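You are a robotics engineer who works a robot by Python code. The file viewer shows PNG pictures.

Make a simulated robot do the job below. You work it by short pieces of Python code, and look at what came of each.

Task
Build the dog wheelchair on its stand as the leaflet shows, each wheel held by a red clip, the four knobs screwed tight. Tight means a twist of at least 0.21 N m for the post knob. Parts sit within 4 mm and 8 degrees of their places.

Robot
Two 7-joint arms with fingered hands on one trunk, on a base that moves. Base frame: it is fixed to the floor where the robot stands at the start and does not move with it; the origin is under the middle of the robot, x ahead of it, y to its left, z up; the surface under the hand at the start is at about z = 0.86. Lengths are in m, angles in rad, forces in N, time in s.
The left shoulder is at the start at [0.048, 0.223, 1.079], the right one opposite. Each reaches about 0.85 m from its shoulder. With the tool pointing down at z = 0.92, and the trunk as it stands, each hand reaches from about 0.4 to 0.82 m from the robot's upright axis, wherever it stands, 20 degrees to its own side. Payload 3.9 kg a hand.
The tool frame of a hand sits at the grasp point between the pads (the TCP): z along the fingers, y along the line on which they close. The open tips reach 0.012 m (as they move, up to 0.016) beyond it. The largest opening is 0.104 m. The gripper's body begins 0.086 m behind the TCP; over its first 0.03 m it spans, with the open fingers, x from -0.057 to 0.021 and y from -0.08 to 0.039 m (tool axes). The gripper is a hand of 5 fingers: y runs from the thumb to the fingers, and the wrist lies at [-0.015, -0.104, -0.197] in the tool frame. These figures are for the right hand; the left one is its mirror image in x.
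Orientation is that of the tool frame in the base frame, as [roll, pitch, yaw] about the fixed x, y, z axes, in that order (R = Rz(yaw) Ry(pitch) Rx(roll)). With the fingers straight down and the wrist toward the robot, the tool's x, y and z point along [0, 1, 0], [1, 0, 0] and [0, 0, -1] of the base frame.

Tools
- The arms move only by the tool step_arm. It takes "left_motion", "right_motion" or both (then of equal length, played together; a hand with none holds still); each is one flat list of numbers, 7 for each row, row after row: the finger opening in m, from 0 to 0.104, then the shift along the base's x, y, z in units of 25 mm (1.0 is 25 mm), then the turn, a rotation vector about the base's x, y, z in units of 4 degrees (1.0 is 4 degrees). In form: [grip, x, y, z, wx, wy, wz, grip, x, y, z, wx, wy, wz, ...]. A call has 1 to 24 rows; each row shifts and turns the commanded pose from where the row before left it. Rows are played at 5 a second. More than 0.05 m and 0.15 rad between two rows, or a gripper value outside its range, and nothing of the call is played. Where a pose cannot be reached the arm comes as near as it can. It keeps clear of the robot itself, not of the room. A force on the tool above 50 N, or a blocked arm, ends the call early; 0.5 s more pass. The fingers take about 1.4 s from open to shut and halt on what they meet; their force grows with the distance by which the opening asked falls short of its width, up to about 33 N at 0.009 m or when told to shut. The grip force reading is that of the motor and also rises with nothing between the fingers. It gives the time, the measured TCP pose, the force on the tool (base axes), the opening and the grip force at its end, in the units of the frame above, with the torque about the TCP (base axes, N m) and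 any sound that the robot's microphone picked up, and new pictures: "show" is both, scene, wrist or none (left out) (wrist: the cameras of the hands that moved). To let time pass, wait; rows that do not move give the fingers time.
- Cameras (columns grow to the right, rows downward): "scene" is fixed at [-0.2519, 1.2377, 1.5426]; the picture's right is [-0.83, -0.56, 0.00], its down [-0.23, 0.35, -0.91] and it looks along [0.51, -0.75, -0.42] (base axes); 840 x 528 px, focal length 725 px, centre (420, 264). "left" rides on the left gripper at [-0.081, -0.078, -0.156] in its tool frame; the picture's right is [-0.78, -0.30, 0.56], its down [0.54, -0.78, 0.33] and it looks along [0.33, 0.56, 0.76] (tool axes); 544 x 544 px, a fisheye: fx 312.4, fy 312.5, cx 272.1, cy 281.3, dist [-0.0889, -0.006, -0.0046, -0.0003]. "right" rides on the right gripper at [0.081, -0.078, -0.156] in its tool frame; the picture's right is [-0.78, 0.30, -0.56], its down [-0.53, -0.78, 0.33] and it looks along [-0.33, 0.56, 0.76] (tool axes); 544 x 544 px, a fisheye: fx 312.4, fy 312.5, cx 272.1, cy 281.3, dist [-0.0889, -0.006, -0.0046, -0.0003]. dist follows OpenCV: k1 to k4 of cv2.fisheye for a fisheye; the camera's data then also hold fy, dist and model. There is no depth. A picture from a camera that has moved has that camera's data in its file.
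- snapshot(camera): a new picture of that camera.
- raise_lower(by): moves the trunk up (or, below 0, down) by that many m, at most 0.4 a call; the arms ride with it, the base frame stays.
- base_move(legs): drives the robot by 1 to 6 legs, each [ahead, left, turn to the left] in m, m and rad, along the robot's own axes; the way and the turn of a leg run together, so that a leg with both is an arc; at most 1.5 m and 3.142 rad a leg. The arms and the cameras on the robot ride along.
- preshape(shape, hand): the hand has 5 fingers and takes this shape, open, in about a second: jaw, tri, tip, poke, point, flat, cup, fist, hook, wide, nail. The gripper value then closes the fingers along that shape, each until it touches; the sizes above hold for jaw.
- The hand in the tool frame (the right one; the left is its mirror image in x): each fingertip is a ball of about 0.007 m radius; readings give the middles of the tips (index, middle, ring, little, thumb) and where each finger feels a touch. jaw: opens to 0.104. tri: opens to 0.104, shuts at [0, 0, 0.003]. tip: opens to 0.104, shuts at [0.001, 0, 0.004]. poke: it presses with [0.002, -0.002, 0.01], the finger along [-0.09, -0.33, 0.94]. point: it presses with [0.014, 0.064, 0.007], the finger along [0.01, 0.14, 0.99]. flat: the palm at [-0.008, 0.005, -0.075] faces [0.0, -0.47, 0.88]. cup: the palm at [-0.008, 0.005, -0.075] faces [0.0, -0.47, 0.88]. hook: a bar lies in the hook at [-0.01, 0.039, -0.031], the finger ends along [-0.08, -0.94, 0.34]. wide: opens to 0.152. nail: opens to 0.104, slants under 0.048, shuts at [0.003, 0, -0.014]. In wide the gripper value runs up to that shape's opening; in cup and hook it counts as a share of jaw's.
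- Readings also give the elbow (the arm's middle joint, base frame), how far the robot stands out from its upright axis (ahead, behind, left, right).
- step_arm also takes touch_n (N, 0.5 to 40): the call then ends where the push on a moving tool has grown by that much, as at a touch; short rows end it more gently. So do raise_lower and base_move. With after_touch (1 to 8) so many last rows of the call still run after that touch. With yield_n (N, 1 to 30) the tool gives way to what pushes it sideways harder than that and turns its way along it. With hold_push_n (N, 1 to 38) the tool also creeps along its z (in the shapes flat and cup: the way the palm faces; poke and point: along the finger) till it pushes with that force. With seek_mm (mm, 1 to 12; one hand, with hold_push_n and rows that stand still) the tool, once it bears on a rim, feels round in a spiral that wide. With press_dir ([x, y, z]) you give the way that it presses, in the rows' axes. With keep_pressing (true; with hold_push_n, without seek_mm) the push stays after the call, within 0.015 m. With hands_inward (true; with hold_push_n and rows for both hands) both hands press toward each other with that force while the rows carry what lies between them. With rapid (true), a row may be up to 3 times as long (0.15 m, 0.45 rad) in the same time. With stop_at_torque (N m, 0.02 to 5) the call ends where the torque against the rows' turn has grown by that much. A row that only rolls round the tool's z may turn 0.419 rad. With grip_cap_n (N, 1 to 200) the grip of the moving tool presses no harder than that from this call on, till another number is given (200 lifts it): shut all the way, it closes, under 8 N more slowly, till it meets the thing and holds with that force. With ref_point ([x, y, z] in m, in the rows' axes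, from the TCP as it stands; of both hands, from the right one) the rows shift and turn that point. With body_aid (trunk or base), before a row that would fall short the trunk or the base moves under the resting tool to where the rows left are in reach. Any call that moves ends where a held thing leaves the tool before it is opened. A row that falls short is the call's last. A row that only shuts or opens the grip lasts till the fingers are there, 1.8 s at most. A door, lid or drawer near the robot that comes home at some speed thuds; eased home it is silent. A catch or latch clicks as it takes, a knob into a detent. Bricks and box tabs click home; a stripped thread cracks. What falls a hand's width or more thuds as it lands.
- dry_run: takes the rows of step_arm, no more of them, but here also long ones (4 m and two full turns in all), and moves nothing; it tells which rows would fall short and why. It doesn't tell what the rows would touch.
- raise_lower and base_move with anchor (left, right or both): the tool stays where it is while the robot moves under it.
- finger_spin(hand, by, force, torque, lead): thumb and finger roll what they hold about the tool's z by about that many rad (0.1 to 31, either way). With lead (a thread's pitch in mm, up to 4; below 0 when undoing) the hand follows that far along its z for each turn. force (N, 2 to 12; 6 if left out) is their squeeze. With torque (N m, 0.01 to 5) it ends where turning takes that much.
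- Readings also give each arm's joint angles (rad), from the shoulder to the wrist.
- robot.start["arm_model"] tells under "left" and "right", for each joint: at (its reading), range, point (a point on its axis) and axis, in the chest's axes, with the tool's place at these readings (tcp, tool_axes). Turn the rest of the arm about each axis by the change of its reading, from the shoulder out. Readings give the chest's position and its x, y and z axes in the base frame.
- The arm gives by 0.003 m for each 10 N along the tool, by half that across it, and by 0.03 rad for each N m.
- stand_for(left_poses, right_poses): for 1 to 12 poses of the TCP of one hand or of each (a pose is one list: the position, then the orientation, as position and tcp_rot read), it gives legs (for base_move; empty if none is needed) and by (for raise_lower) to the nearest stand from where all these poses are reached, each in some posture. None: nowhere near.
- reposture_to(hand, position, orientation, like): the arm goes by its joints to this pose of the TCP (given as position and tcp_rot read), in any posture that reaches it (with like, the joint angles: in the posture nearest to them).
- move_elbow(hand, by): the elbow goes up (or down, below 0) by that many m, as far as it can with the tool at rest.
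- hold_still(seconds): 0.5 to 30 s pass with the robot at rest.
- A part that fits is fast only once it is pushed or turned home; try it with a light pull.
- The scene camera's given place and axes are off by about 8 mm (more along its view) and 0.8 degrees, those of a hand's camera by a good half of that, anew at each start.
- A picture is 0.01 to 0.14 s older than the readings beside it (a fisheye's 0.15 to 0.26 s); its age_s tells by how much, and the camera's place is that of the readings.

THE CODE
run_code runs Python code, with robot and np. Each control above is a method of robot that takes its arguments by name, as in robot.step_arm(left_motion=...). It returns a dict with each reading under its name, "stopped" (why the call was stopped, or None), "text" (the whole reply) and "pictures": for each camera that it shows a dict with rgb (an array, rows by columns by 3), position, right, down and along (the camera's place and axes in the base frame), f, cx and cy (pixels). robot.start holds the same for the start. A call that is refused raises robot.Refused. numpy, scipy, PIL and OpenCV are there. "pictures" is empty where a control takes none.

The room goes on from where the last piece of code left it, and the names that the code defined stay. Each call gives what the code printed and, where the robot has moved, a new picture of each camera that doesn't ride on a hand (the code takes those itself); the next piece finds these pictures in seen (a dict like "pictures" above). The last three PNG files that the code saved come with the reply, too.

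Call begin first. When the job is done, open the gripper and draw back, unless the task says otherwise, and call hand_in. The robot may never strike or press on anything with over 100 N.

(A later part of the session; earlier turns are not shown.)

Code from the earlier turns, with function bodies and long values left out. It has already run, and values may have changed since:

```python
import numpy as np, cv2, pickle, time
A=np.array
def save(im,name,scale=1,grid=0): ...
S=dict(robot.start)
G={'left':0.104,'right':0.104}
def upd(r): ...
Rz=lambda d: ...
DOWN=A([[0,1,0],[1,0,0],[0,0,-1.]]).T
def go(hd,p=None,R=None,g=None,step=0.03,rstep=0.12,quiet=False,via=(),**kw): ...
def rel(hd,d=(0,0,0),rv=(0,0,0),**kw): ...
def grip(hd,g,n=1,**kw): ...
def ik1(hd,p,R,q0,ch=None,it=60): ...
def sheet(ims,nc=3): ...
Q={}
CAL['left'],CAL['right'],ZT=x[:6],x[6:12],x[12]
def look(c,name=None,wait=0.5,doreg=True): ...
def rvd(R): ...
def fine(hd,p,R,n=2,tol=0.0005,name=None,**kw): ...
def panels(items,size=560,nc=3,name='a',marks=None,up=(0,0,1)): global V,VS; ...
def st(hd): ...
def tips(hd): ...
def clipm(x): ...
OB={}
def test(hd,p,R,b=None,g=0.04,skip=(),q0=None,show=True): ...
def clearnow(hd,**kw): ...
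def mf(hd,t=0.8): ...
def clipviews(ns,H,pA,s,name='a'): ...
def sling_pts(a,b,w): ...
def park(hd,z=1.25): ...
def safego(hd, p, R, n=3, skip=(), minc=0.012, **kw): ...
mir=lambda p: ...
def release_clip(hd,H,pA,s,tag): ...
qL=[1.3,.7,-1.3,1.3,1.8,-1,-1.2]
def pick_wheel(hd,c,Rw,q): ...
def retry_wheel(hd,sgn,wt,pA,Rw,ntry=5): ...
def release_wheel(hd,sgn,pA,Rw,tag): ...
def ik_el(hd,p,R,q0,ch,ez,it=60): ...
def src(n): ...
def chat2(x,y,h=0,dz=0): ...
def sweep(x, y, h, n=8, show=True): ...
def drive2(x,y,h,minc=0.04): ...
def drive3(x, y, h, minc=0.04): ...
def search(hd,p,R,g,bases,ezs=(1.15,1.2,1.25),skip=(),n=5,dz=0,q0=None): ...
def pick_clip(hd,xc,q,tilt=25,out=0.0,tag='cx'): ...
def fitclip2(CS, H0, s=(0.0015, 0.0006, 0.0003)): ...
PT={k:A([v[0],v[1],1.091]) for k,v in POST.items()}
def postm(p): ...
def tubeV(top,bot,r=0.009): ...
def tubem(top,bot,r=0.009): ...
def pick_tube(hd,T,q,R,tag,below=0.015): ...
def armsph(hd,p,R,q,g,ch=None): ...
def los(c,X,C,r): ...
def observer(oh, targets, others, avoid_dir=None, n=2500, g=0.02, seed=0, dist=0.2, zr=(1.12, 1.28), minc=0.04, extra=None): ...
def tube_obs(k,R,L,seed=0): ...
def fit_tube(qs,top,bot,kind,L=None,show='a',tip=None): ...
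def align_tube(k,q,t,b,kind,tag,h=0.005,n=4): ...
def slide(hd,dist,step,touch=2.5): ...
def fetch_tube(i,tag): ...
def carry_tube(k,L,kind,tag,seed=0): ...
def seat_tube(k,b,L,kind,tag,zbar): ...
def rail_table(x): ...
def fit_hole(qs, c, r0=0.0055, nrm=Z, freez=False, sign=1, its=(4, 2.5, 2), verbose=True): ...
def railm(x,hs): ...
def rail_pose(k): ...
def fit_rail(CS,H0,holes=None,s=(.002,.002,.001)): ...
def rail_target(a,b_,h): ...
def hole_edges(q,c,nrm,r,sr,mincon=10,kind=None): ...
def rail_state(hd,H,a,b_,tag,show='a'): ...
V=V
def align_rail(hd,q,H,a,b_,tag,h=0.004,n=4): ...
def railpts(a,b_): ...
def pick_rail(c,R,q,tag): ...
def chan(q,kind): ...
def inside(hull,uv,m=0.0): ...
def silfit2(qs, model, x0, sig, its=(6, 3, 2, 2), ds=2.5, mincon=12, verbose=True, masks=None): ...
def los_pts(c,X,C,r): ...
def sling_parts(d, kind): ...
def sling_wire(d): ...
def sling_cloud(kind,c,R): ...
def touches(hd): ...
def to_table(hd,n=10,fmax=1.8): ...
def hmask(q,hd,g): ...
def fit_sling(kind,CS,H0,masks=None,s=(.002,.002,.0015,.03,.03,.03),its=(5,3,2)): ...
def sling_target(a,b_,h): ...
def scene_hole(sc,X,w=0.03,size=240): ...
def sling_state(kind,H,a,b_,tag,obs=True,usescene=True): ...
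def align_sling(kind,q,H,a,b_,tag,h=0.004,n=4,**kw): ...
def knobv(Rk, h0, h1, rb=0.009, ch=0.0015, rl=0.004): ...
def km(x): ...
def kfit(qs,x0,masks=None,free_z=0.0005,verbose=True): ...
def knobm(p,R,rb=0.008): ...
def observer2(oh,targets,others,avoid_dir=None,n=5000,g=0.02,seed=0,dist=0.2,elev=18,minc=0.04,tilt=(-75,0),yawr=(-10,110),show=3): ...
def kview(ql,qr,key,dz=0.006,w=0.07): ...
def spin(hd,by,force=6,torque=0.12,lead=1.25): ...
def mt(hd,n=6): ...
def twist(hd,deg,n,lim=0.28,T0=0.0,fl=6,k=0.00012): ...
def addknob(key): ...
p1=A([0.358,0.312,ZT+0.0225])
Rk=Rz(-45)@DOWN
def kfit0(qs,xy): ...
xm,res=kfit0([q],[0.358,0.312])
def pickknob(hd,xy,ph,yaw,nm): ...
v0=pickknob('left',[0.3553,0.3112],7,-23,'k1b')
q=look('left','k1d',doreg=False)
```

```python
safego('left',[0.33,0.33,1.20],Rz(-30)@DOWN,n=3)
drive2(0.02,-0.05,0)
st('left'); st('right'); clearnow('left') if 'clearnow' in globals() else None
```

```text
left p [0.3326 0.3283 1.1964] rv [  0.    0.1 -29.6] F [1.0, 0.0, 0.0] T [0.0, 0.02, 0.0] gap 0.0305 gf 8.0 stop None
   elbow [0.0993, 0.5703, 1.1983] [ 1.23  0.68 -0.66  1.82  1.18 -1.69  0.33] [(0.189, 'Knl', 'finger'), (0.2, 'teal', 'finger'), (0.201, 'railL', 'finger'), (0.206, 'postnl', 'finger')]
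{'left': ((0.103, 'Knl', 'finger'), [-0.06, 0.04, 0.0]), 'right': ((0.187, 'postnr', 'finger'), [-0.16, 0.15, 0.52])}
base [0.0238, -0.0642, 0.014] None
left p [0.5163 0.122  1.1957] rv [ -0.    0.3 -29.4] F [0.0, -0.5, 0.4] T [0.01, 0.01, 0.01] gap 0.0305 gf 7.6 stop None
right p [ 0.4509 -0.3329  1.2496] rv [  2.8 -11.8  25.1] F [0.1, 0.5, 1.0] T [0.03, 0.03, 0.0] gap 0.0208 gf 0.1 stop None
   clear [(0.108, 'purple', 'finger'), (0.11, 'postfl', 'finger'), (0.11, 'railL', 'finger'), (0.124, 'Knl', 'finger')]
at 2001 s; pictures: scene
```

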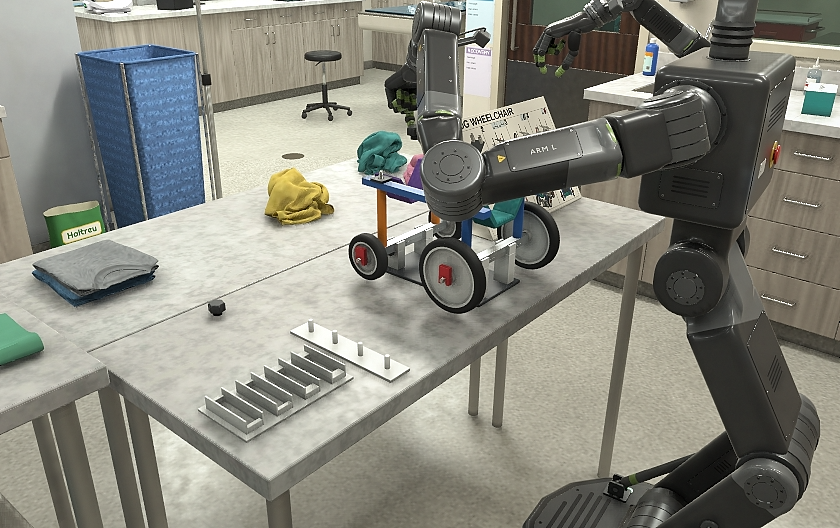

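```python
key='fr'; Rn=Rz(-45)@DOWN
safego('left',PT[key]+[0,0,0.0225+0.05],Rn,n=2)
def armsets(hd,key,yaws):
    s=1 if hd=='left' else -1
    return [armsph(hd,PT[key]+[0,0,z],Rz(s*yw)@DOWN,ik1(hd,PT[key]+[0,0,z],Rz(s*yw)@DOWN,S[hd+'_joint angles'])[0],0.028) for z,yw in yaws]
YS=[(0.03,-45),(0.06,-45),(0.005,-45),(0.005,-78),(0.005,-8)]
sets=armsets('left',key,YS)
obs_=observer2('right',[PT[key],PT[key]+[0,0,0.008],PT[key]-[0,0,0.010]],sets,avoid_dir=[1,0,0],n=8000,show=5)
```

```text
left p [ 0.5846 -0.0622  1.1656] rv [  0.2   0.1 -44.9] F [-0.5, -0.5, 0.1] T [0.01, 0.0, -0.06] gap 0.0274 gf 8.4 stop None
   elbow [0.3494, 0.2179, 1.2065] [ 1.34  0.2  -0.86  1.35  1.05 -1.5   0.12] [(0.051, 'Knl', 'upper'), (0.061, 'postfr', 'finger'), (0.068, 'postnl', 'upper'), (0.071, 'teal', 'upper')]
observer right [ 0.659 -0.149  1.173] [ 11. -55.  71.] cam-target [-0.07 -0.2   0.09] score 0.66 488 elbow [ 0.3  -0.41  1.11] mar 0.82 [(0.041, 'leaflet', 'finger'), (0.116, 'railR', 'finger')]
observer right [ 0.632 -0.171  1.189] [ 14. -59.  64.] cam-target [-0.11 -0.22  0.09] score 0.58 488 elbow [ 0.27 -0.43  1.08] mar 0.88 [(0.051, 'leaflet', 'finger'), (0.137, 'purple', 'finger')]
observer right [ 0.609 -0.173  1.183] [ 38. -61.  42.] cam-target [-0.14 -0.2   0.08] score 0.58 488 elbow [ 0.22 -0.39  1.02] mar 0.75 [(0.061, 'leaflet', 'finger'), (0.082, 'table', 'upper')]
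observer right [ 0.59  -0.159  1.169] [ 42. -51.  62.] cam-target [-0.12 -0.24  0.09] score 0.57 488 elbow [ 0.26 -0.38  1.05] mar 0.72 [(0.046, 'leaflet', 'wrist'), (0.11, 'purple', 'finger')]
observer right [ 0.626 -0.169  1.181] [ 12. -60.  52.] cam-target [-0.13 -0.18  0.09] score 0.57 488 elbow [ 0.24 -0.48  1.09] mar 0.86 [(0.05, 'leaflet', 'finger'), (0.128, 'purple', 'finger')]
at 2004 s; pictures: scene
```

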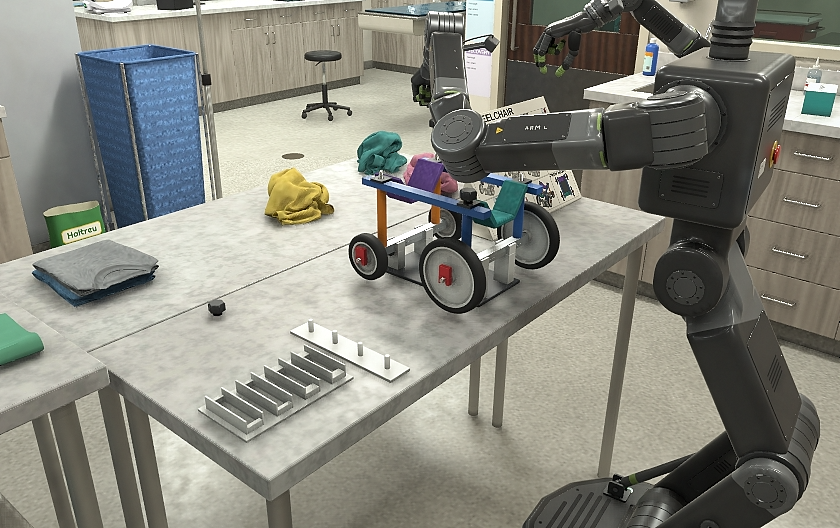

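```python
r=robot.move_elbow(hand='left',by=0.09); upd(r); st('left'); print(S['left_elbow'],S['left_joint angles']); clearnow('left')
sets=armsets('left',key,YS)
for z,yw in YS:
    e,m,c=test('left',PT[key]+[0,0,z],Rz(yw)@DOWN,None,0.028,skip=('post'+key,'t'+key),show=False); print(z,yw,round(e,4),round(m,2),[x for x in c if x[2]!='finger'][:2])
po,Ro=obs_[1]
safego('right',po+[-0.05,-0.06,0.10],Ro,n=3)
safego('right',po,Ro,n=2,minc=0.025)
```

```text
left p [ 0.5846 -0.0625  1.1657] rv [  0.2   0.1 -44.9] F [0.4, -0.6, -0.4] T [-0.01, 0.01, 0.01] gap 0.0282 gf 9.1 stop None
[0.3444, 0.2574, 1.2931] [1.637, 0.342, -1.368, 1.351, 1.436, -1.175, 0.23]
   clear [(0.064, 'postfr', 'finger'), (0.075, 'purple', 'finger'), (0.08, 'railR', 'finger'), (0.095, 'tfr', 'finger')]
0.03 -45 0.0 0.76 [(0.121, 'Knl', 'upper'), (0.138, 'postnl', 'upper')]
0.06 -45 0.0 0.75 [(0.135, 'Knl', 'upper'), (0.152, 'postnl', 'upper')]
0.005 -45 0.0 0.77 [(0.108, 'Knl', 'fore'), (0.123, 'postnl', 'fore')]
0.005 -78 0.0 0.67 [(0.082, 'Knl', 'upper'), (0.099, 'postnl', 'upper')]
0.005 -8 0.0 0.69 [(0.124, 'Knl', 'upper'), (0.14, 'postnl', 'fore')]
right p [ 0.5802 -0.2289  1.2893] rv [ 15.  -59.4  64.4] F [0.4, -0.3, -0.5] T [-0.02, 0.02, 0.03] gap 0.0208 gf 0.1 stop None
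   elbow [0.2412, -0.51, 1.1486] [ 0.95  0.81 -0.43  1.61  2.06 -0.84 -1.05] [(0.158, 'leaflet', 'finger'), (0.22, 'table', 'upper'), (0.248, 'postfr', 'finger'), (0.25, 'purple', 'finger')]
right p [ 0.6324 -0.1722  1.1887] rv [ 14.3 -59.4  64.1] F [0.1, -0.4, -1.2] T [0.04, -0.01, 0.0] gap 0.0208 gf 0.1 stop None
   elbow [0.2619, -0.4558, 1.1042] [ 0.85  0.6  -0.48  1.45  2.   -0.78 -1.3 ] [(0.051, 'leaflet', 'finger'), (0.137, 'purple', 'finger'), (0.138, 'railR', 'finger'), (0.142, 'postfr', 'finger')]
at 2012 s; pictures: scene
```

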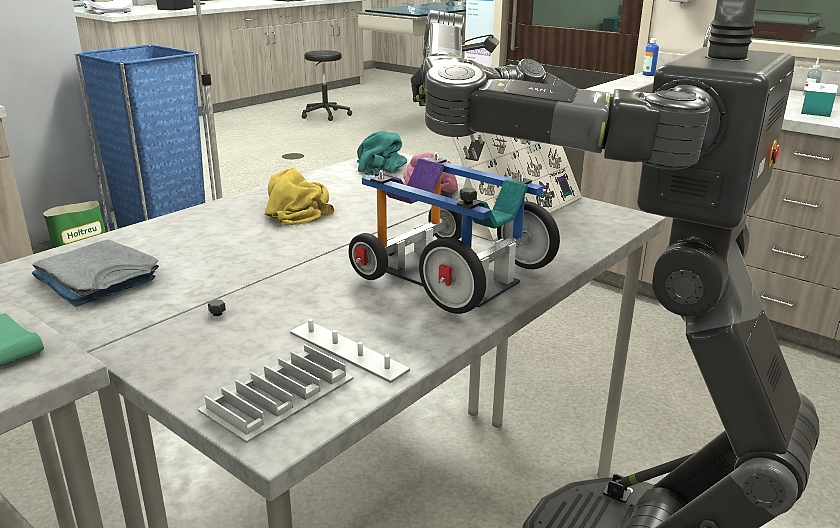

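```python
pn=PT[key]+[0.0003,-0.0008,0.0225+0.007]
go('left',pn+[0,0,0.012],Rn,step=0.008,quiet=True)
ql=look('left','k1e')
rel('left',pn-ql['TP'],rvd(Rn@ql['TR'].T),step=0.004,touch_n=3,quiet=True)
ql=fine('left',pn,Rn,n=2,name='k1f'); qr=look('right','k1fr')
kview(ql,qr,key); print(S['left_elbow']); clearnow('left')
```

```text
reg 144 [0.2 0.6 0.3 1.  0.9 0.2] res 0.14
  reg 128 [-0.3  1.3 -0.1  0.8  1.4 -0.4] res 0.16
  err mm [ 0.8 -0.4 -0.1] deg [0.04 0.14 0.27]
  reg 123 [ 0.9 -0.3  0.1  0.5  1.4  1.4] res 0.17
  err mm [-0.4 -0.5 -0.3] deg [-0.26 -0.14 -0.01]
  reg: too few 5
[0.3442, 0.2656, 1.2753]
   clear [(0.023, 'postfr', 'finger'), (0.032, 'purple', 'finger'), (0.037, 'railR', 'finger'), (0.052, 'tfr', 'finger')]
at 2018 s; pictures: scene, a.png
```

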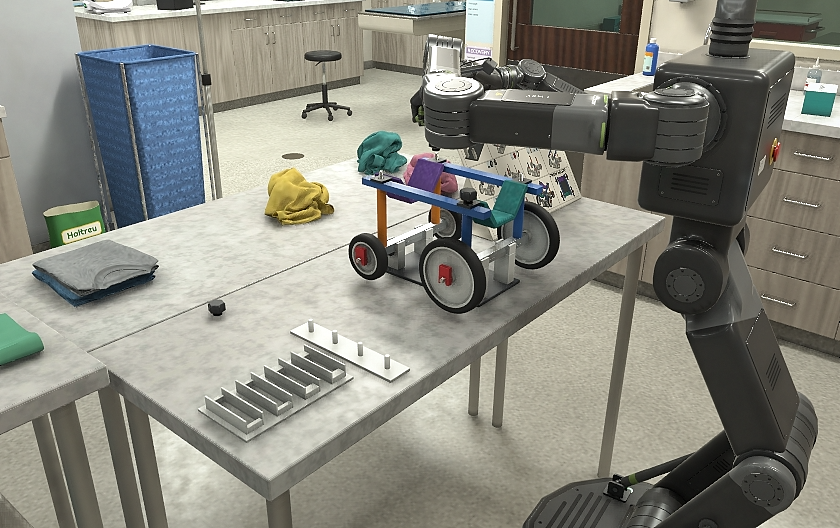

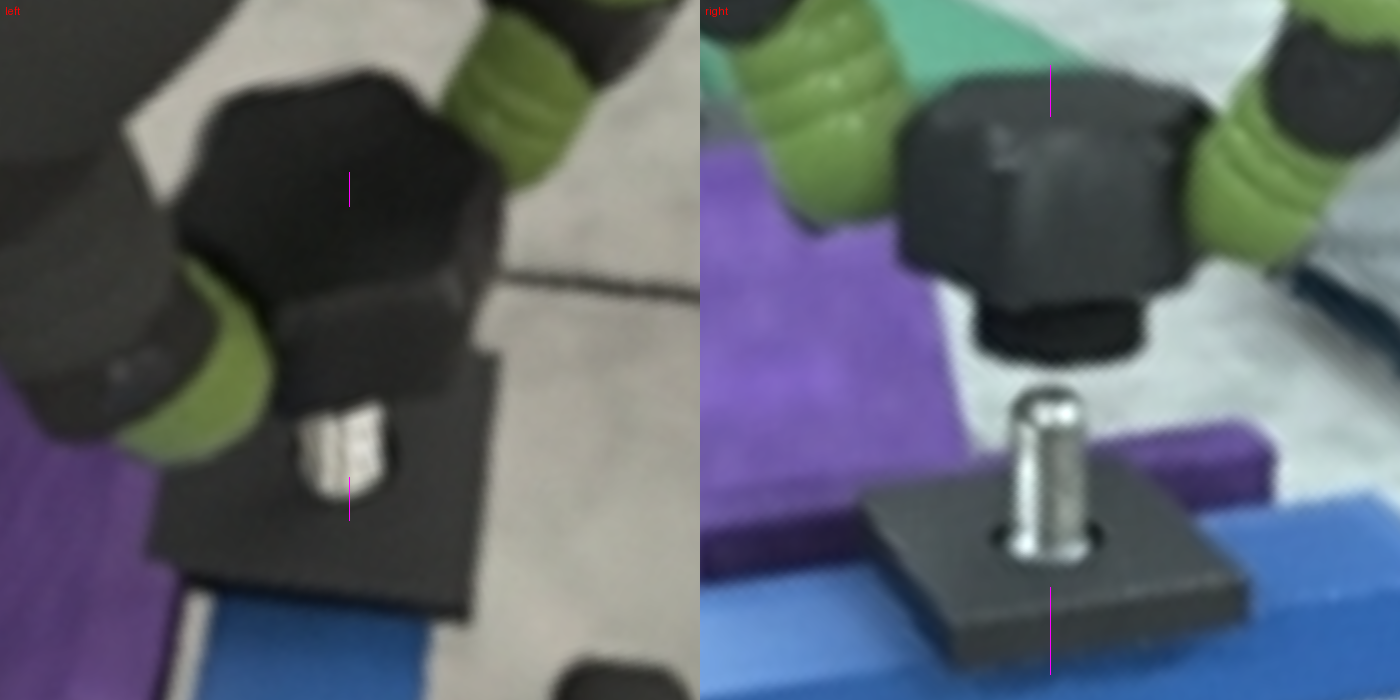

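```python
pn=ql['TP']+[-0.0014,-0.0003,-0.003]
rel('left',pn-ql['TP'],step=0.002,touch_n=3,quiet=True)
ql=fine('left',pn,Rn,n=1,name='k1g'); qr=look('right','k1gr',doreg=False)
kview(ql,qr,key)
```

```text
reg 123 [-0.1  0.2  1.  -0.7  1.2  1.1] res 0.14
  err mm [ 0.4  0.2 -0.3] deg [-0.25 -0.16  0.01]
at 2019 s; pictures: scene, a.png
```

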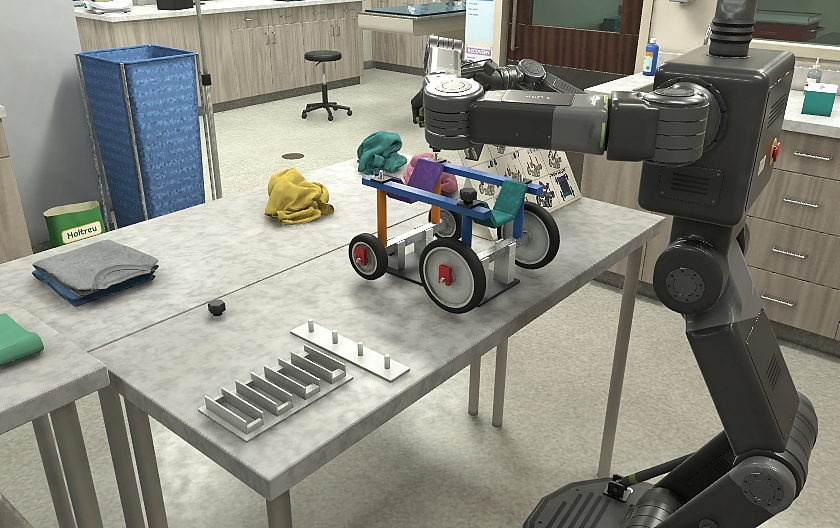

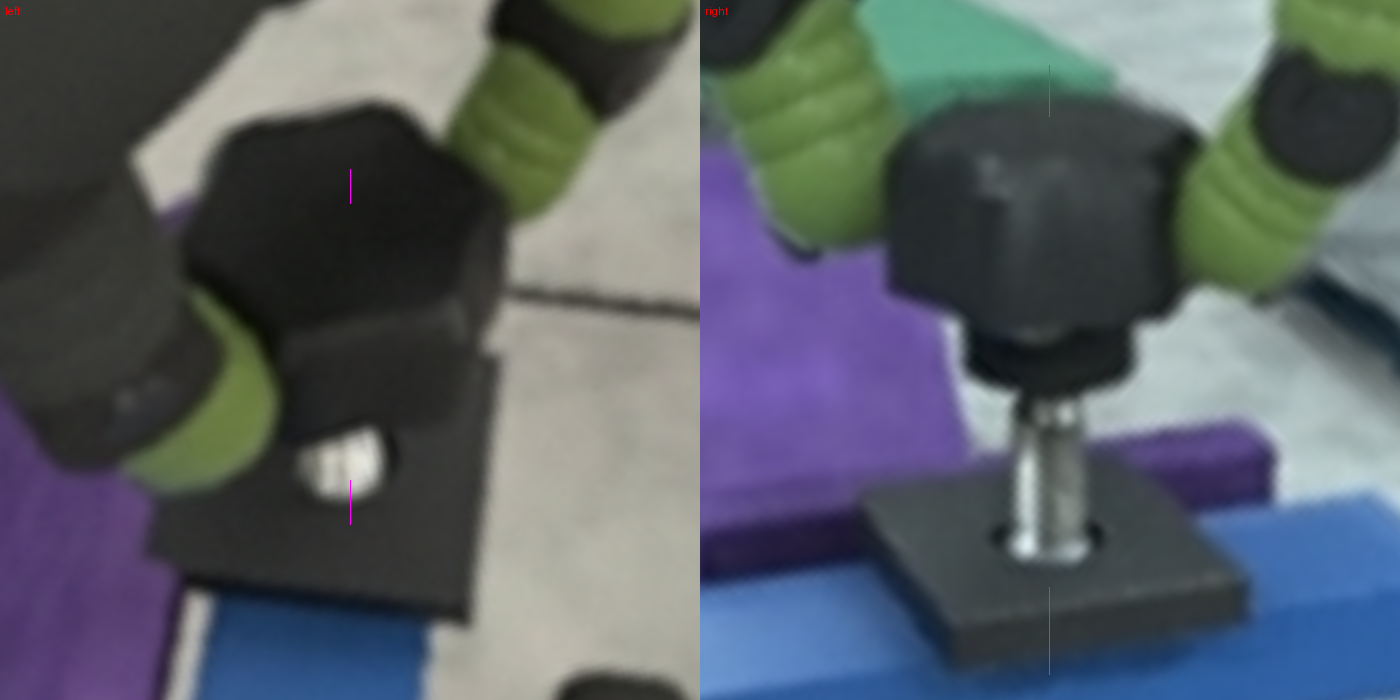

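```python
f0=mf('left',1.0)
r=rel('left',[0,0.0001,-0.018],step=0.001,touch_n=2.0)
print('f',mf('left',1.0)-f0)
ql=look('left','k1h'); qr=look('right','k1hr',doreg=False); print(ql['TP']-PT[key])
kview(ql,qr,key)
```

```text
> stopped in row 19 (left hand): the force on the tool changed by as much as was asked; the commanded pose now lies on the row's line, as far along as the tool got
left p [ 0.5833 -0.063   1.105 ] rv [  0.1   0.  -45.1] F [-0.3, -0.7, 1.3] T [-0.01, -0.01, 0.02] gap 0.0278 gf 8.8 stop stopped in row 19 (left hand): the force on the tool changed by as much as was asked; the commanded pose now lies on the row's line, as far along as the tool got
f [ 0.3171 -0.6619  0.89  ]
  reg 119 [-0.4  0.9  0.7  0.4  1.6  0.2] res 0.14
[-0.0022 -0.0006  0.0133]
at 2027 s; pictures: scene, a.png
```

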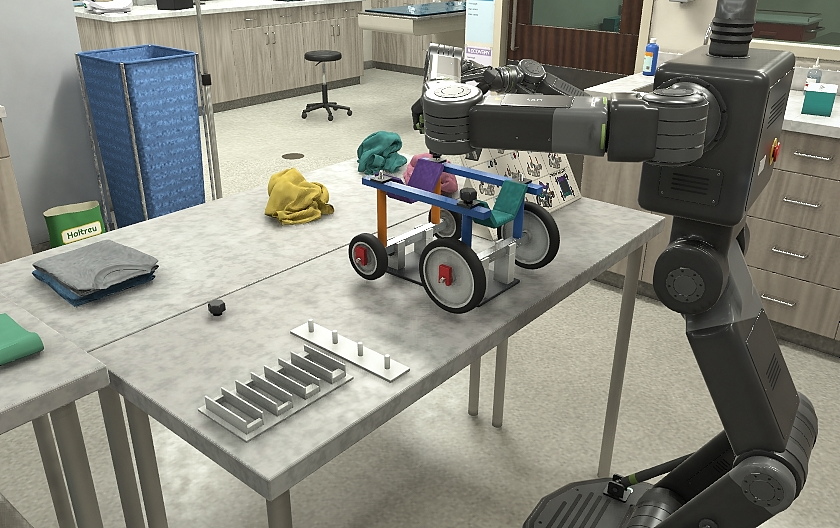

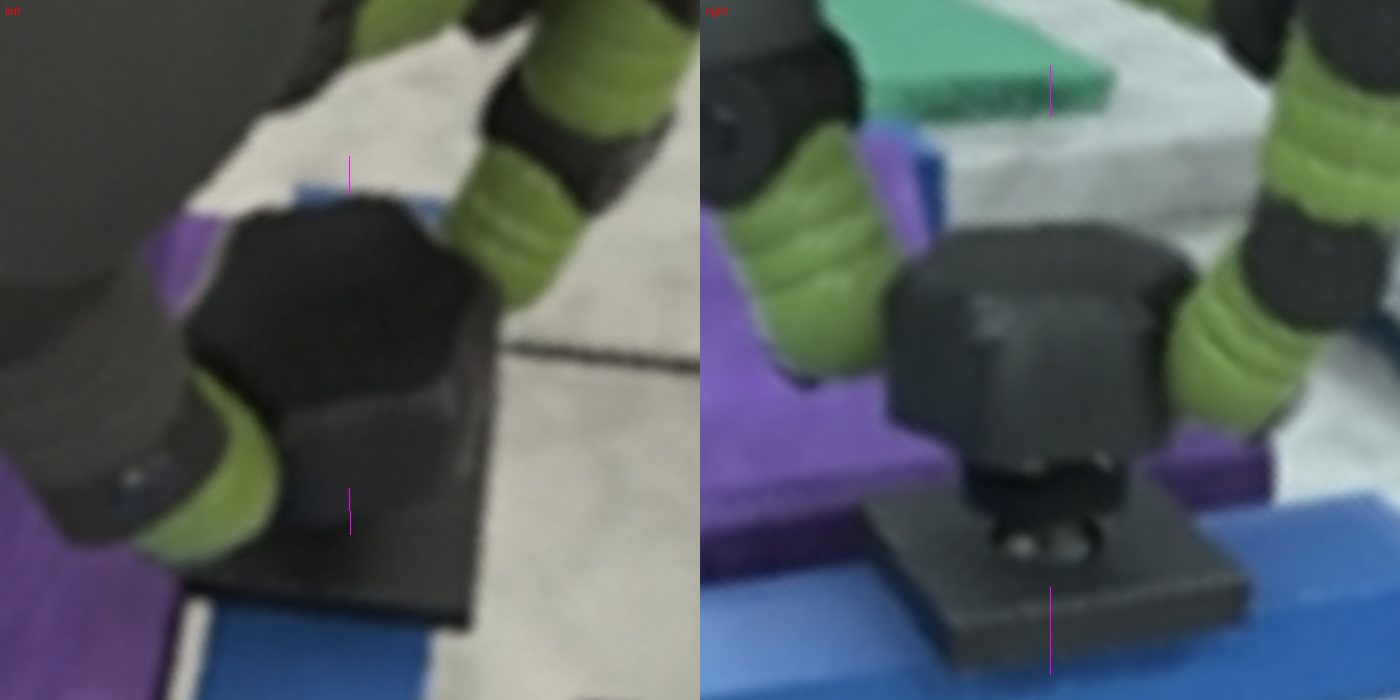

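```python
r=rel('left',[0.0004,0,-0.003],step=0.001,touch_n=1.8,quiet=True)
print('f',mf('left',1.0)-f0)
qr0=look('right','k1ir',doreg=False); ql=look('left','k1i'); print(ql['TP']-PT[key])
r=spin('left',3.14,force=6,torque=0.12,lead=1.5)
ql=look('left','k1j'); qr=look('right','k1jr',doreg=False); print(ql['TP']-PT[key])
kview(qr0,qr,key)
```

```text
> stopped in row 3 (left hand): the force on the tool changed by as much as was asked; the commanded pose now lies on the row's line, as far along as the tool got
f [-0.5847  0.6252  1.02  ]
  reg 121 [-0.5  0.9  0.2  0.4  1.2  0.4] res 0.13
[-0.0019 -0.001   0.0132]
fingers rolled: 3.124
strokes: 7 | stopped: None
left p [ 0.5842 -0.0631  1.1032] rv [  0.4   0.1 -45.1] F [-0.1, 0.0, 0.3] T [-0.01, 0.01, 0.0] gap 0.0378 gf 0.1 stop None
  reg 114 [-0.6  0.4  1.5 -0.8  2.   1.7] res 0.15
[-0.0015 -0.001   0.012 ]
at 2046 s; pictures: scene, a.png
```

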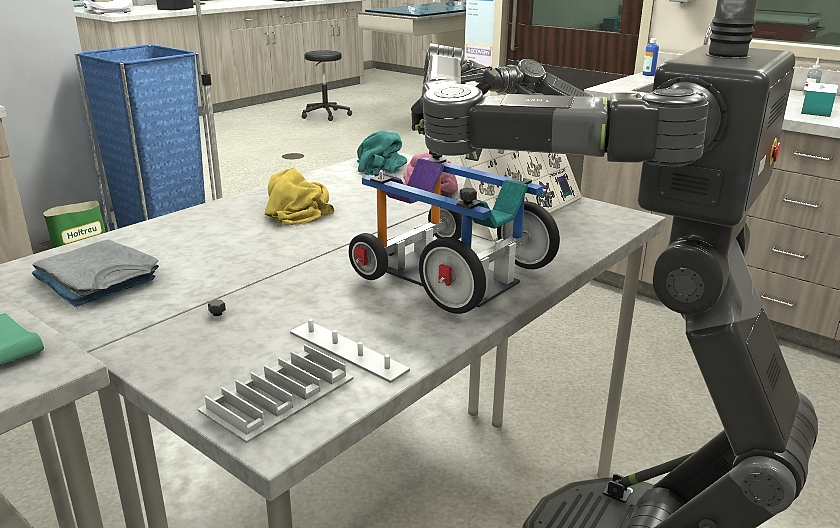

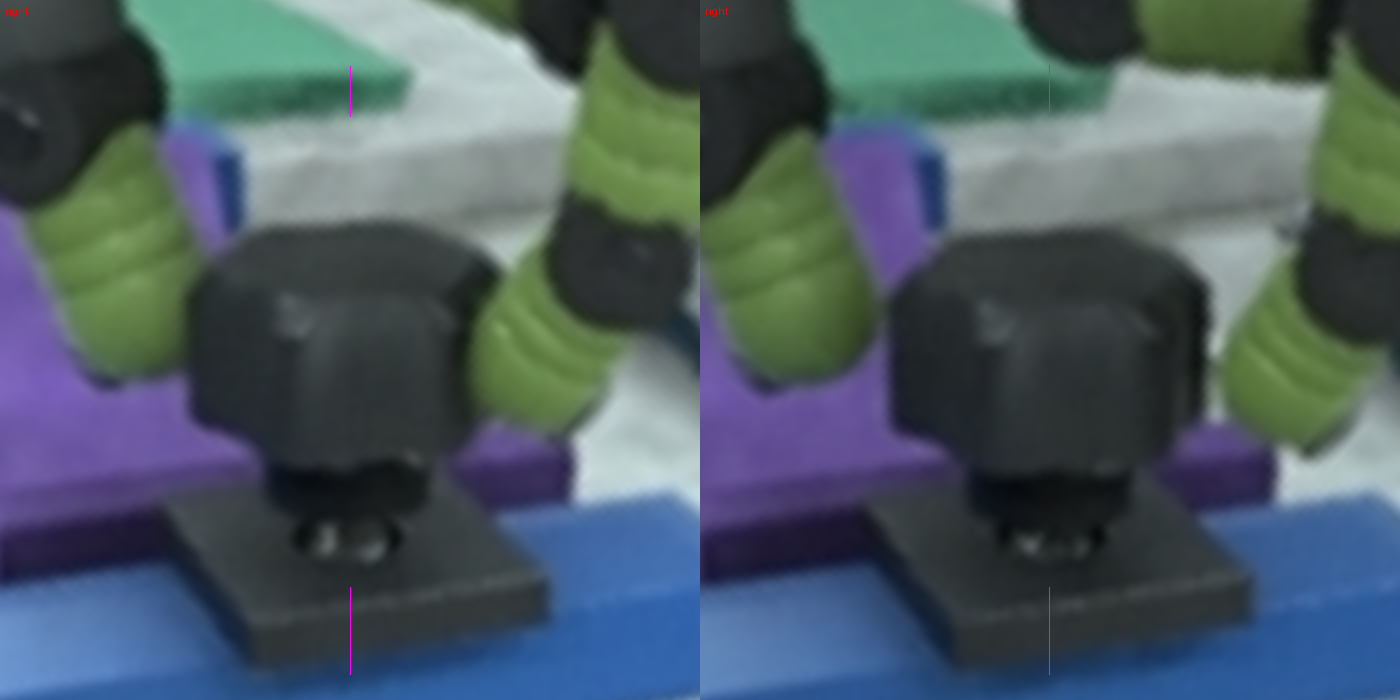

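```python
r=spin('left',14,force=6,torque=0.12,lead=1.5)
ql=look('left','k1k'); qr=look('right','k1kr',doreg=False); print(ql['TP']-PT[key])
if not r['stopped']:
    r=spin('left',8,force=8,torque=0.12,lead=1.5)
    ql=look('left','k1l'); qr=look('right','k1lr',doreg=False); print(ql['TP']-PT[key])
kview(ql,qr,key)
```

```text
fingers rolled: 13.98
strokes: 21 | stopped: None
left p [ 0.5828 -0.0627  1.1009] rv [  0.1   0.3 -45. ] F [-0.3, 0.5, -0.3] T [-0.02, 0.01, -0.02] gap 0.0369 gf 0.1 stop None
  reg 111 [1.  0.6 0.9 0.  1.  0.5] res 0.16
[-0.0019 -0.0008  0.0091]
fingers rolled: 7.959
strokes: 16 | stopped: None
left p [ 0.5845 -0.0623  1.0988] rv [  0.1   0.2 -45. ] F [0.0, -0.3, -0.6] T [0.03, -0.03, 0.02] gap 0.0358 gf 0.1 stop None
  reg 122 [ 0.2 -0.   0.8  0.3  0.8 -0.4] res 0.14
[-0.0016 -0.001   0.0071]
at 2127 s; pictures: scene, a.png
```

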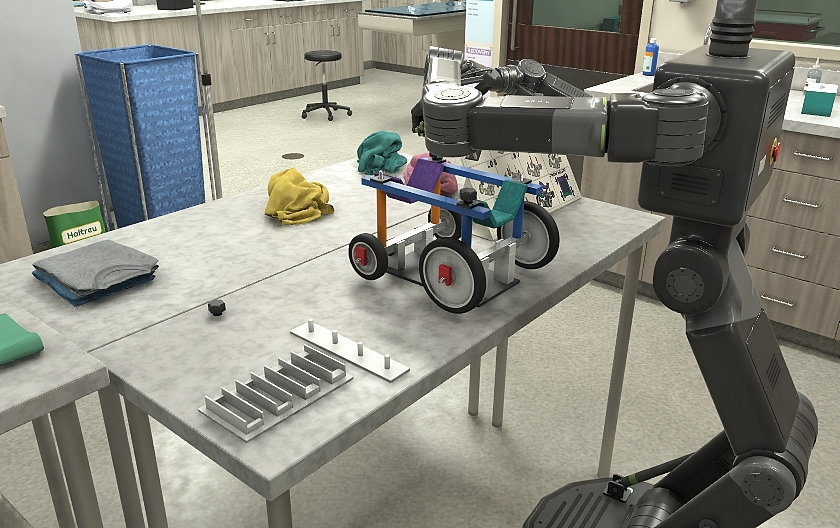

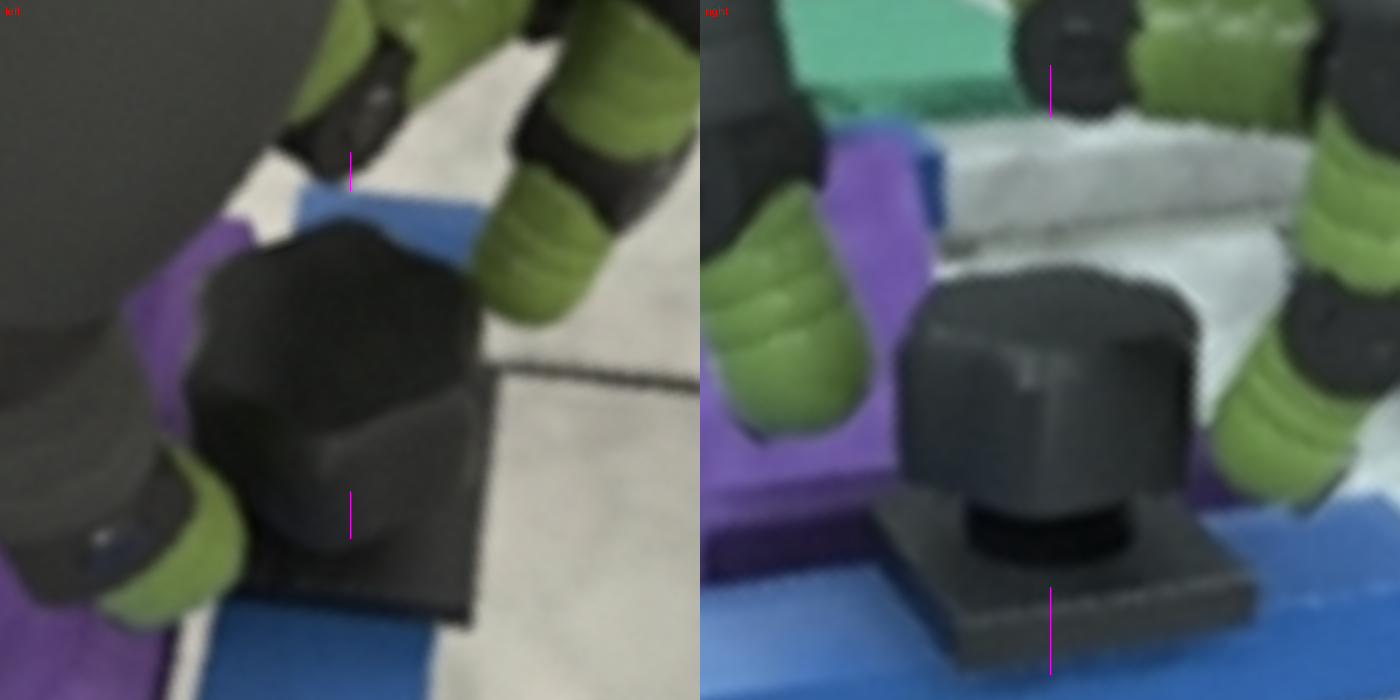

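```python
qr0=qr
r=spin('left',4,force=9,torque=0.12,lead=0.5)
ql=look('left','k1m'); qr=look('right','k1mr',doreg=False); print(ql['TP']-PT[key])
kview(qr0,qr,key)
```

```text
fingers rolled: 1.152
strokes: 2
stopped: the twist at the wrist rose to the torque asked for | stopped: the twist at the wrist rose to the torque asked for
left p [ 0.5841 -0.0622  1.0992] rv [  0.3   0.  -45. ] F [-0.5, -0.1, -0.1] T [0.0, 0.04, 0.04] gap 0.03 gf 0.1 stop the twist at the wrist rose to the torque asked for
  reg 115 [0.7 0.2 0.6 0.3 1.6 0.6] res 0.16
[-0.0014 -0.001   0.0069]
at 2135 s; pictures: scene, a.png
```

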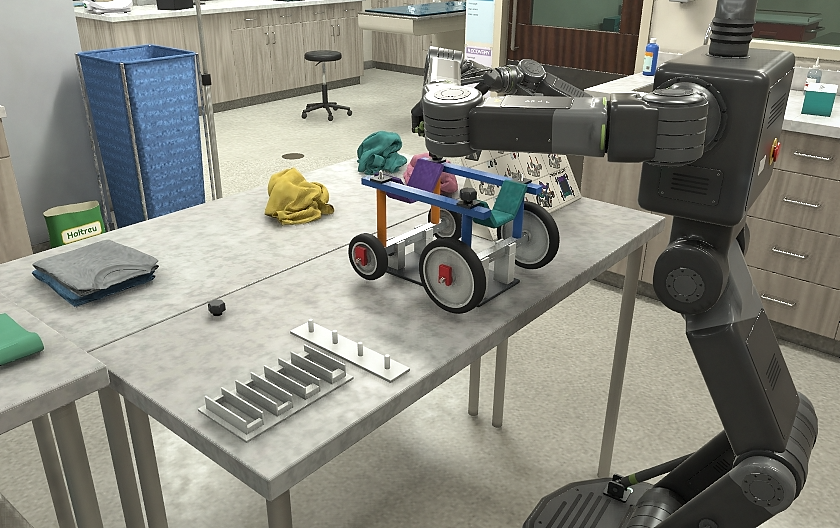

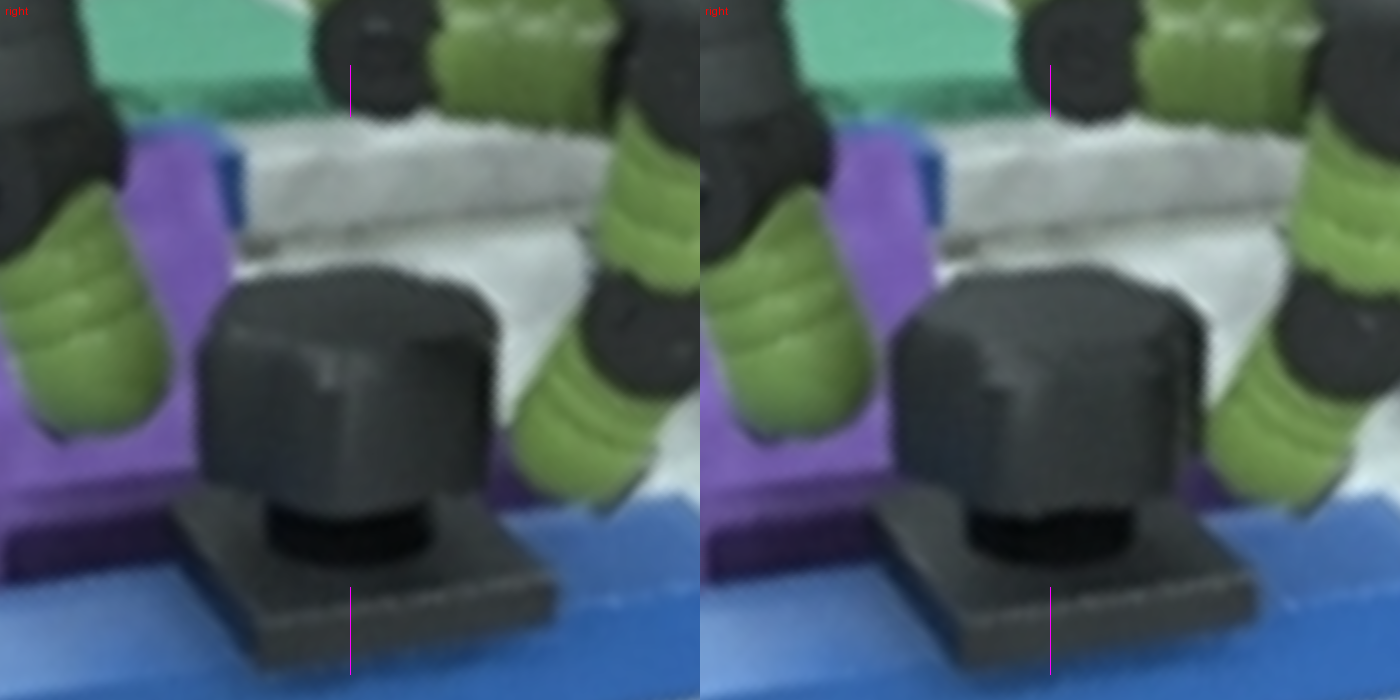

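```python
def tri_on(hd,key,off,yaw,nm,shape=True):
    s=1 if hd=='left' else -1
    pt=PT[key]+A(off)+[0,0,0.0075]; Rt=Rz(yaw)@DOWN
    grip(hd,0.046,6)
    r=rel(hd,[0,0,0.035],step=0.007,touch_n=4,quiet=True); assert not r['stopped']
    if shape:
        r=robot.preshape(shape='tri',hand=hd); upd(r); G[hd]=S[hd+'_finger_gap']; grip(hd,0.046,6)
    safego(hd,pt+[0,0,0.03],Rt,n=2,minc=0.03)
    r=go(hd,pt,Rt,step=0.005,touch_n=3,quiet=True); assert not r['stopped']
    fine(hd,pt,Rt,n=2,name=nm,tol=0.0006)
    grip(hd,0.0,12,grip_cap_n=20); tips(hd)
    T,F,sd=mt(hd,3); print('T',T.round(3),'F',F.round(2)); clearnow(hd)
tri_on('left',key,[-0.0006,0.0003,0],-8,'k1n')
twist('left',3,10,lim=0.27)
ql=look('left','k1o'); qr=look('right','k1or',doreg=False); kview(ql,qr,key); clearnow('left')
```

```text
left p [ 0.5845 -0.0623  1.0988] rv [  0.    0.2 -45.1] F [-0.1, 0.1, 1.1] T [0.01, 0.01, 0.01] gap 0.0415 gf 0.1 stop None
left p [ 0.5822 -0.0622  1.1333] rv [  0.2   0.3 -45.1] F [0.8, 0.5, 1.0] T [0.02, 0.01, 0.0] gap 0.0458 gf 0.0 stop None
left p [ 0.5857 -0.0618  1.1308] rv [-0.2  0.1 -8.1] F [-0.6, -1.2, -0.1] T [0.0, -0.02, -0.01] gap 0.0458 gf 0.0 stop None
   elbow [0.3504, 0.2396, 1.2945] [ 1.61  0.28 -1.47  1.48  1.04 -1.36  1.07] [(0.034, 'postfr', 'finger'), (0.042, 'purple', 'finger'), (0.046, 'railR', 'finger'), (0.062, 'tfr', 'finger')]
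  reg 208 [-0.6  0.5  0.1  0.2  1.2  1.2] res 0.13
  err mm [ 0.7 -1.9  2. ] deg [ 0.13 -0.26  0.07]
  reg 206 [0.1 0.8 0.2 1.2 0.4 0.7] res 0.14
  err mm [-0.1  1.1  1.4] deg [-0.22  0.11  0.05]
  reg 216 [ 0.2  0.9  0.3 -0.1 -0.4 -0.3] res 0.15
  err mm [-0.5 -0.7 -0.6] deg [ 0.15  0.35 -0.43]
left p [ 0.5852 -0.0607  1.1011] rv [-0.2 -0.3 -7.6] F [0.1, -0.2, -0.7] T [0.0, -0.01, 0.04] gap 0.0225 gf 13.7 stop None
   tips [[-0.0094, 0.0182, 0.0036], [0.0087, 0.0189, 0.0038], [-0.0002, -0.02, 0.0032]] touch [[-0.0067, 0.0144, 0.003], [0.0076, 0.0147, 0.004], [-0.0006, -0.015, 0.0026]]
T [-0.01  -0.017  0.027] F [ 0.14 -0.5   0.33]
   clear [(0.005, 'postfr', 'finger'), (0.011, 'purple', 'finger'), (0.019, 'railR', 'finger'), (0.031, 'tfr', 'finger')]
yaw -10.4 Tz 0.090 F [ 0.  -0.7  0.1] gap 0.0214 gf 19.9 tips x [-9.4 10.4 -1.1]  
yaw -13.6 Tz 0.133 F [ 0.3 -0.8 -1.6] gap 0.0216 gf 20.3 tips x [-9.4 10.5  0.5]  
yaw -16.4 Tz 0.167 F [-0.8 -0.8 -1.9] gap 0.0209 gf 20.0 tips x [-10.1  10.6   0.3]  
yaw -19.5 Tz 0.173 F [-0.7 -0.9 -0.6] gap 0.0209 gf 20.1 tips x [-10.1  10.6  -1.2]  
yaw -22.4 Tz 0.193 F [-0.8 -1.5 -0.3] gap 0.0215 gf 20.4 tips x [-7.8  8.6 -1.2]  
yaw -25.8 Tz 0.200 F [-0.8  0.4 -0.4] gap 0.0211 gf 20.4 tips x [-10.3   8.6   0. ]  
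yaw -28.3 Tz 0.177 F [ 0.1  1.7 -0.1] gap 0.0214 gf 19.9 tips x [-9.3  8.6  0. ]  
yaw -31.4 Tz 0.117 F [-1.3  1.1  0.1] gap 0.0215 gf 20.0 tips x [-9.3  9.9  0. ]  
yaw -34.5 Tz 0.183 F [-2.   0.8 -0.2] gap 0.0215 gf 20.7 tips x [-9.3  9.5 -0.9]  
yaw -37.5 Tz 0.187 F [-2.9  0.7 -0.1] gap 0.0215 gf 19.5 tips x [-9.1  9.1 -0.9]  
  reg 131 [ 0.2  0.9 -0.1 -0.6  1.3  2. ] res 0.15
   clear [(0.005, 'postfr', 'finger'), (0.01, 'purple', 'finger'), (0.015, 'railR', 'finger'), (0.03, 'tfr', 'finger')]
at 2183 s; pictures: scene, a.png
```

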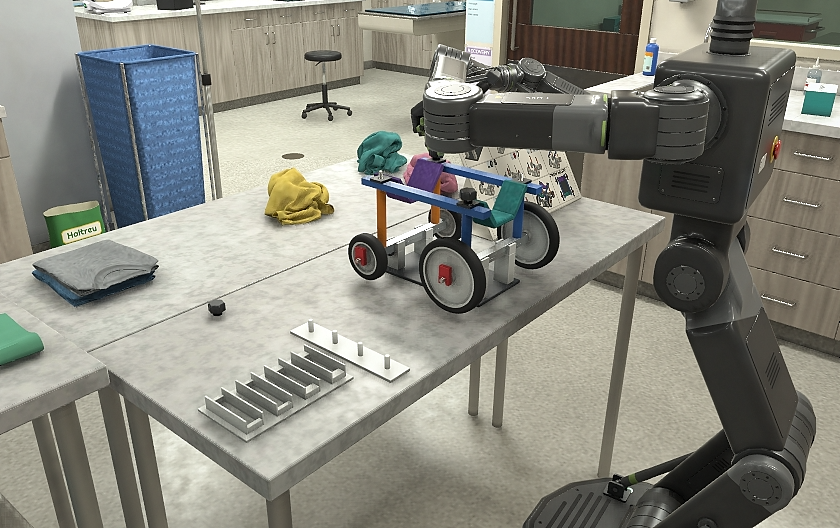

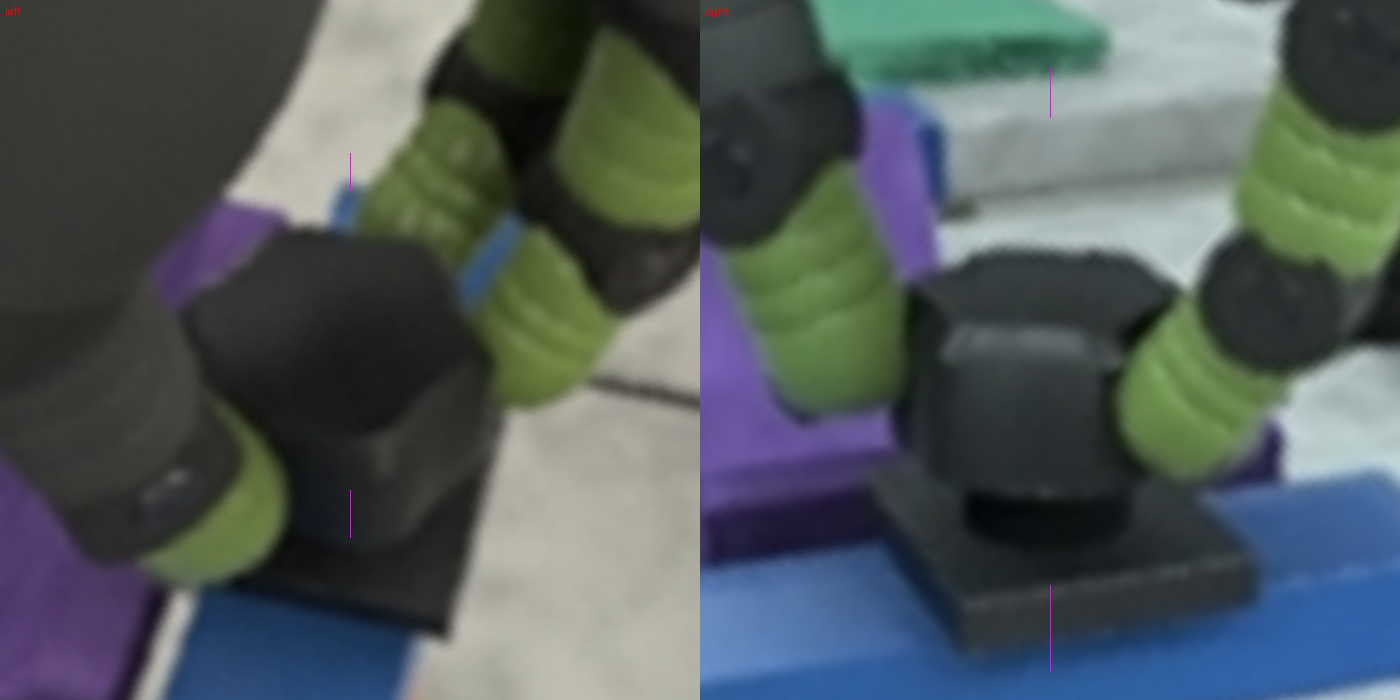

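```python
twist('left',3,12,lim=0.29)
T,F,sd=mt('left',8); print('held torque',T.round(3),sd,F.round(1))
ql=look('left','k1p'); qr=look('right','k1pr',doreg=False); kview(ql,qr,key); clearnow('left'); st('right'); clearnow('right')
```

```text
yaw -40.4 Tz 0.237 F [-2.4 -0.5 -0.1] gap 0.0216 gf 19.8 tips x [-9.1  9.1  0.1]  
yaw -43.5 Tz 0.223 F [-1.7 -1.5 -0.2] gap 0.0217 gf 20.3 tips x [-8.9  8.4  0.1]  
yaw -46.0 Tz 0.253 F [-2.7 -0.1 -0.4] gap 0.0216 gf 19.8 tips x [-8.9  8.4 -0.6]  
yaw -49.1 Tz 0.263 F [-3.1  0.3 -0.7] gap 0.0216 gf 20.3 tips x [-8.9  8.4 -0.6]  
yaw -52.4 Tz 0.247 F [-1.7 -0.2 -0.2] gap 0.0212 gf 19.7 tips x [-7.3  8.4 -0.6]  
yaw -55.2 Tz 0.237 F [-0.4  1.5 -0.5] gap 0.0212 gf 20.0 tips x [-8.5  8.4  0.9]  
yaw -58.3 Tz 0.230 F [-0.2  1.9 -0.2] gap 0.0214 gf 20.0 tips x [-8.5  8.4 -0.3]  
yaw -61.2 Tz 0.250 F [ 0.4  1.9 -0.3] gap 0.0208 gf 19.5 tips x [-8.5  8.6 -0.3]  
yaw -64.3 Tz 0.273 F [ 0.6  1.7 -0. ] gap 0.0211 gf 19.5 tips x [-8.1  8.6 -1.1]  
yaw -67.5 Tz 0.267 F [-0.1  1.4 -0.2] gap 0.0218 gf 19.7 tips x [-9.9  9.6 -0.1]  
yaw -70.2 Tz 0.300 F [-0.7  1.4  0.1] gap 0.0218 gf 19.8 tips x [-9.9 10.4 -0.1]  
held torque [-0.003  0.004  0.288] 0.01854049621773915 [-0.4  1.4  0.1]
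  reg 139 [ 0.3  0.5  0.6 -0.5  1.4  0.6] res 0.13
   clear [(0.005, 'postfr', 'finger'), (0.012, 'purple', 'finger'), (0.017, 'railR', 'finger'), (0.032, 'tfr', 'finger')]
right p [ 0.6328 -0.1737  1.1904] rv [ 14.2 -59.4  64.1] F [-0.3, 0.1, -0.1] T [-0.02, -0.02, 0.01] gap 0.0208 gf 0.1 stop None
   clear [(0.052, 'leaflet', 'finger'), (0.14, 'purple', 'finger'), (0.141, 'railR', 'finger'), (0.145, 'postfr', 'finger')]
at 2211 s; pictures: scene, a.png
```

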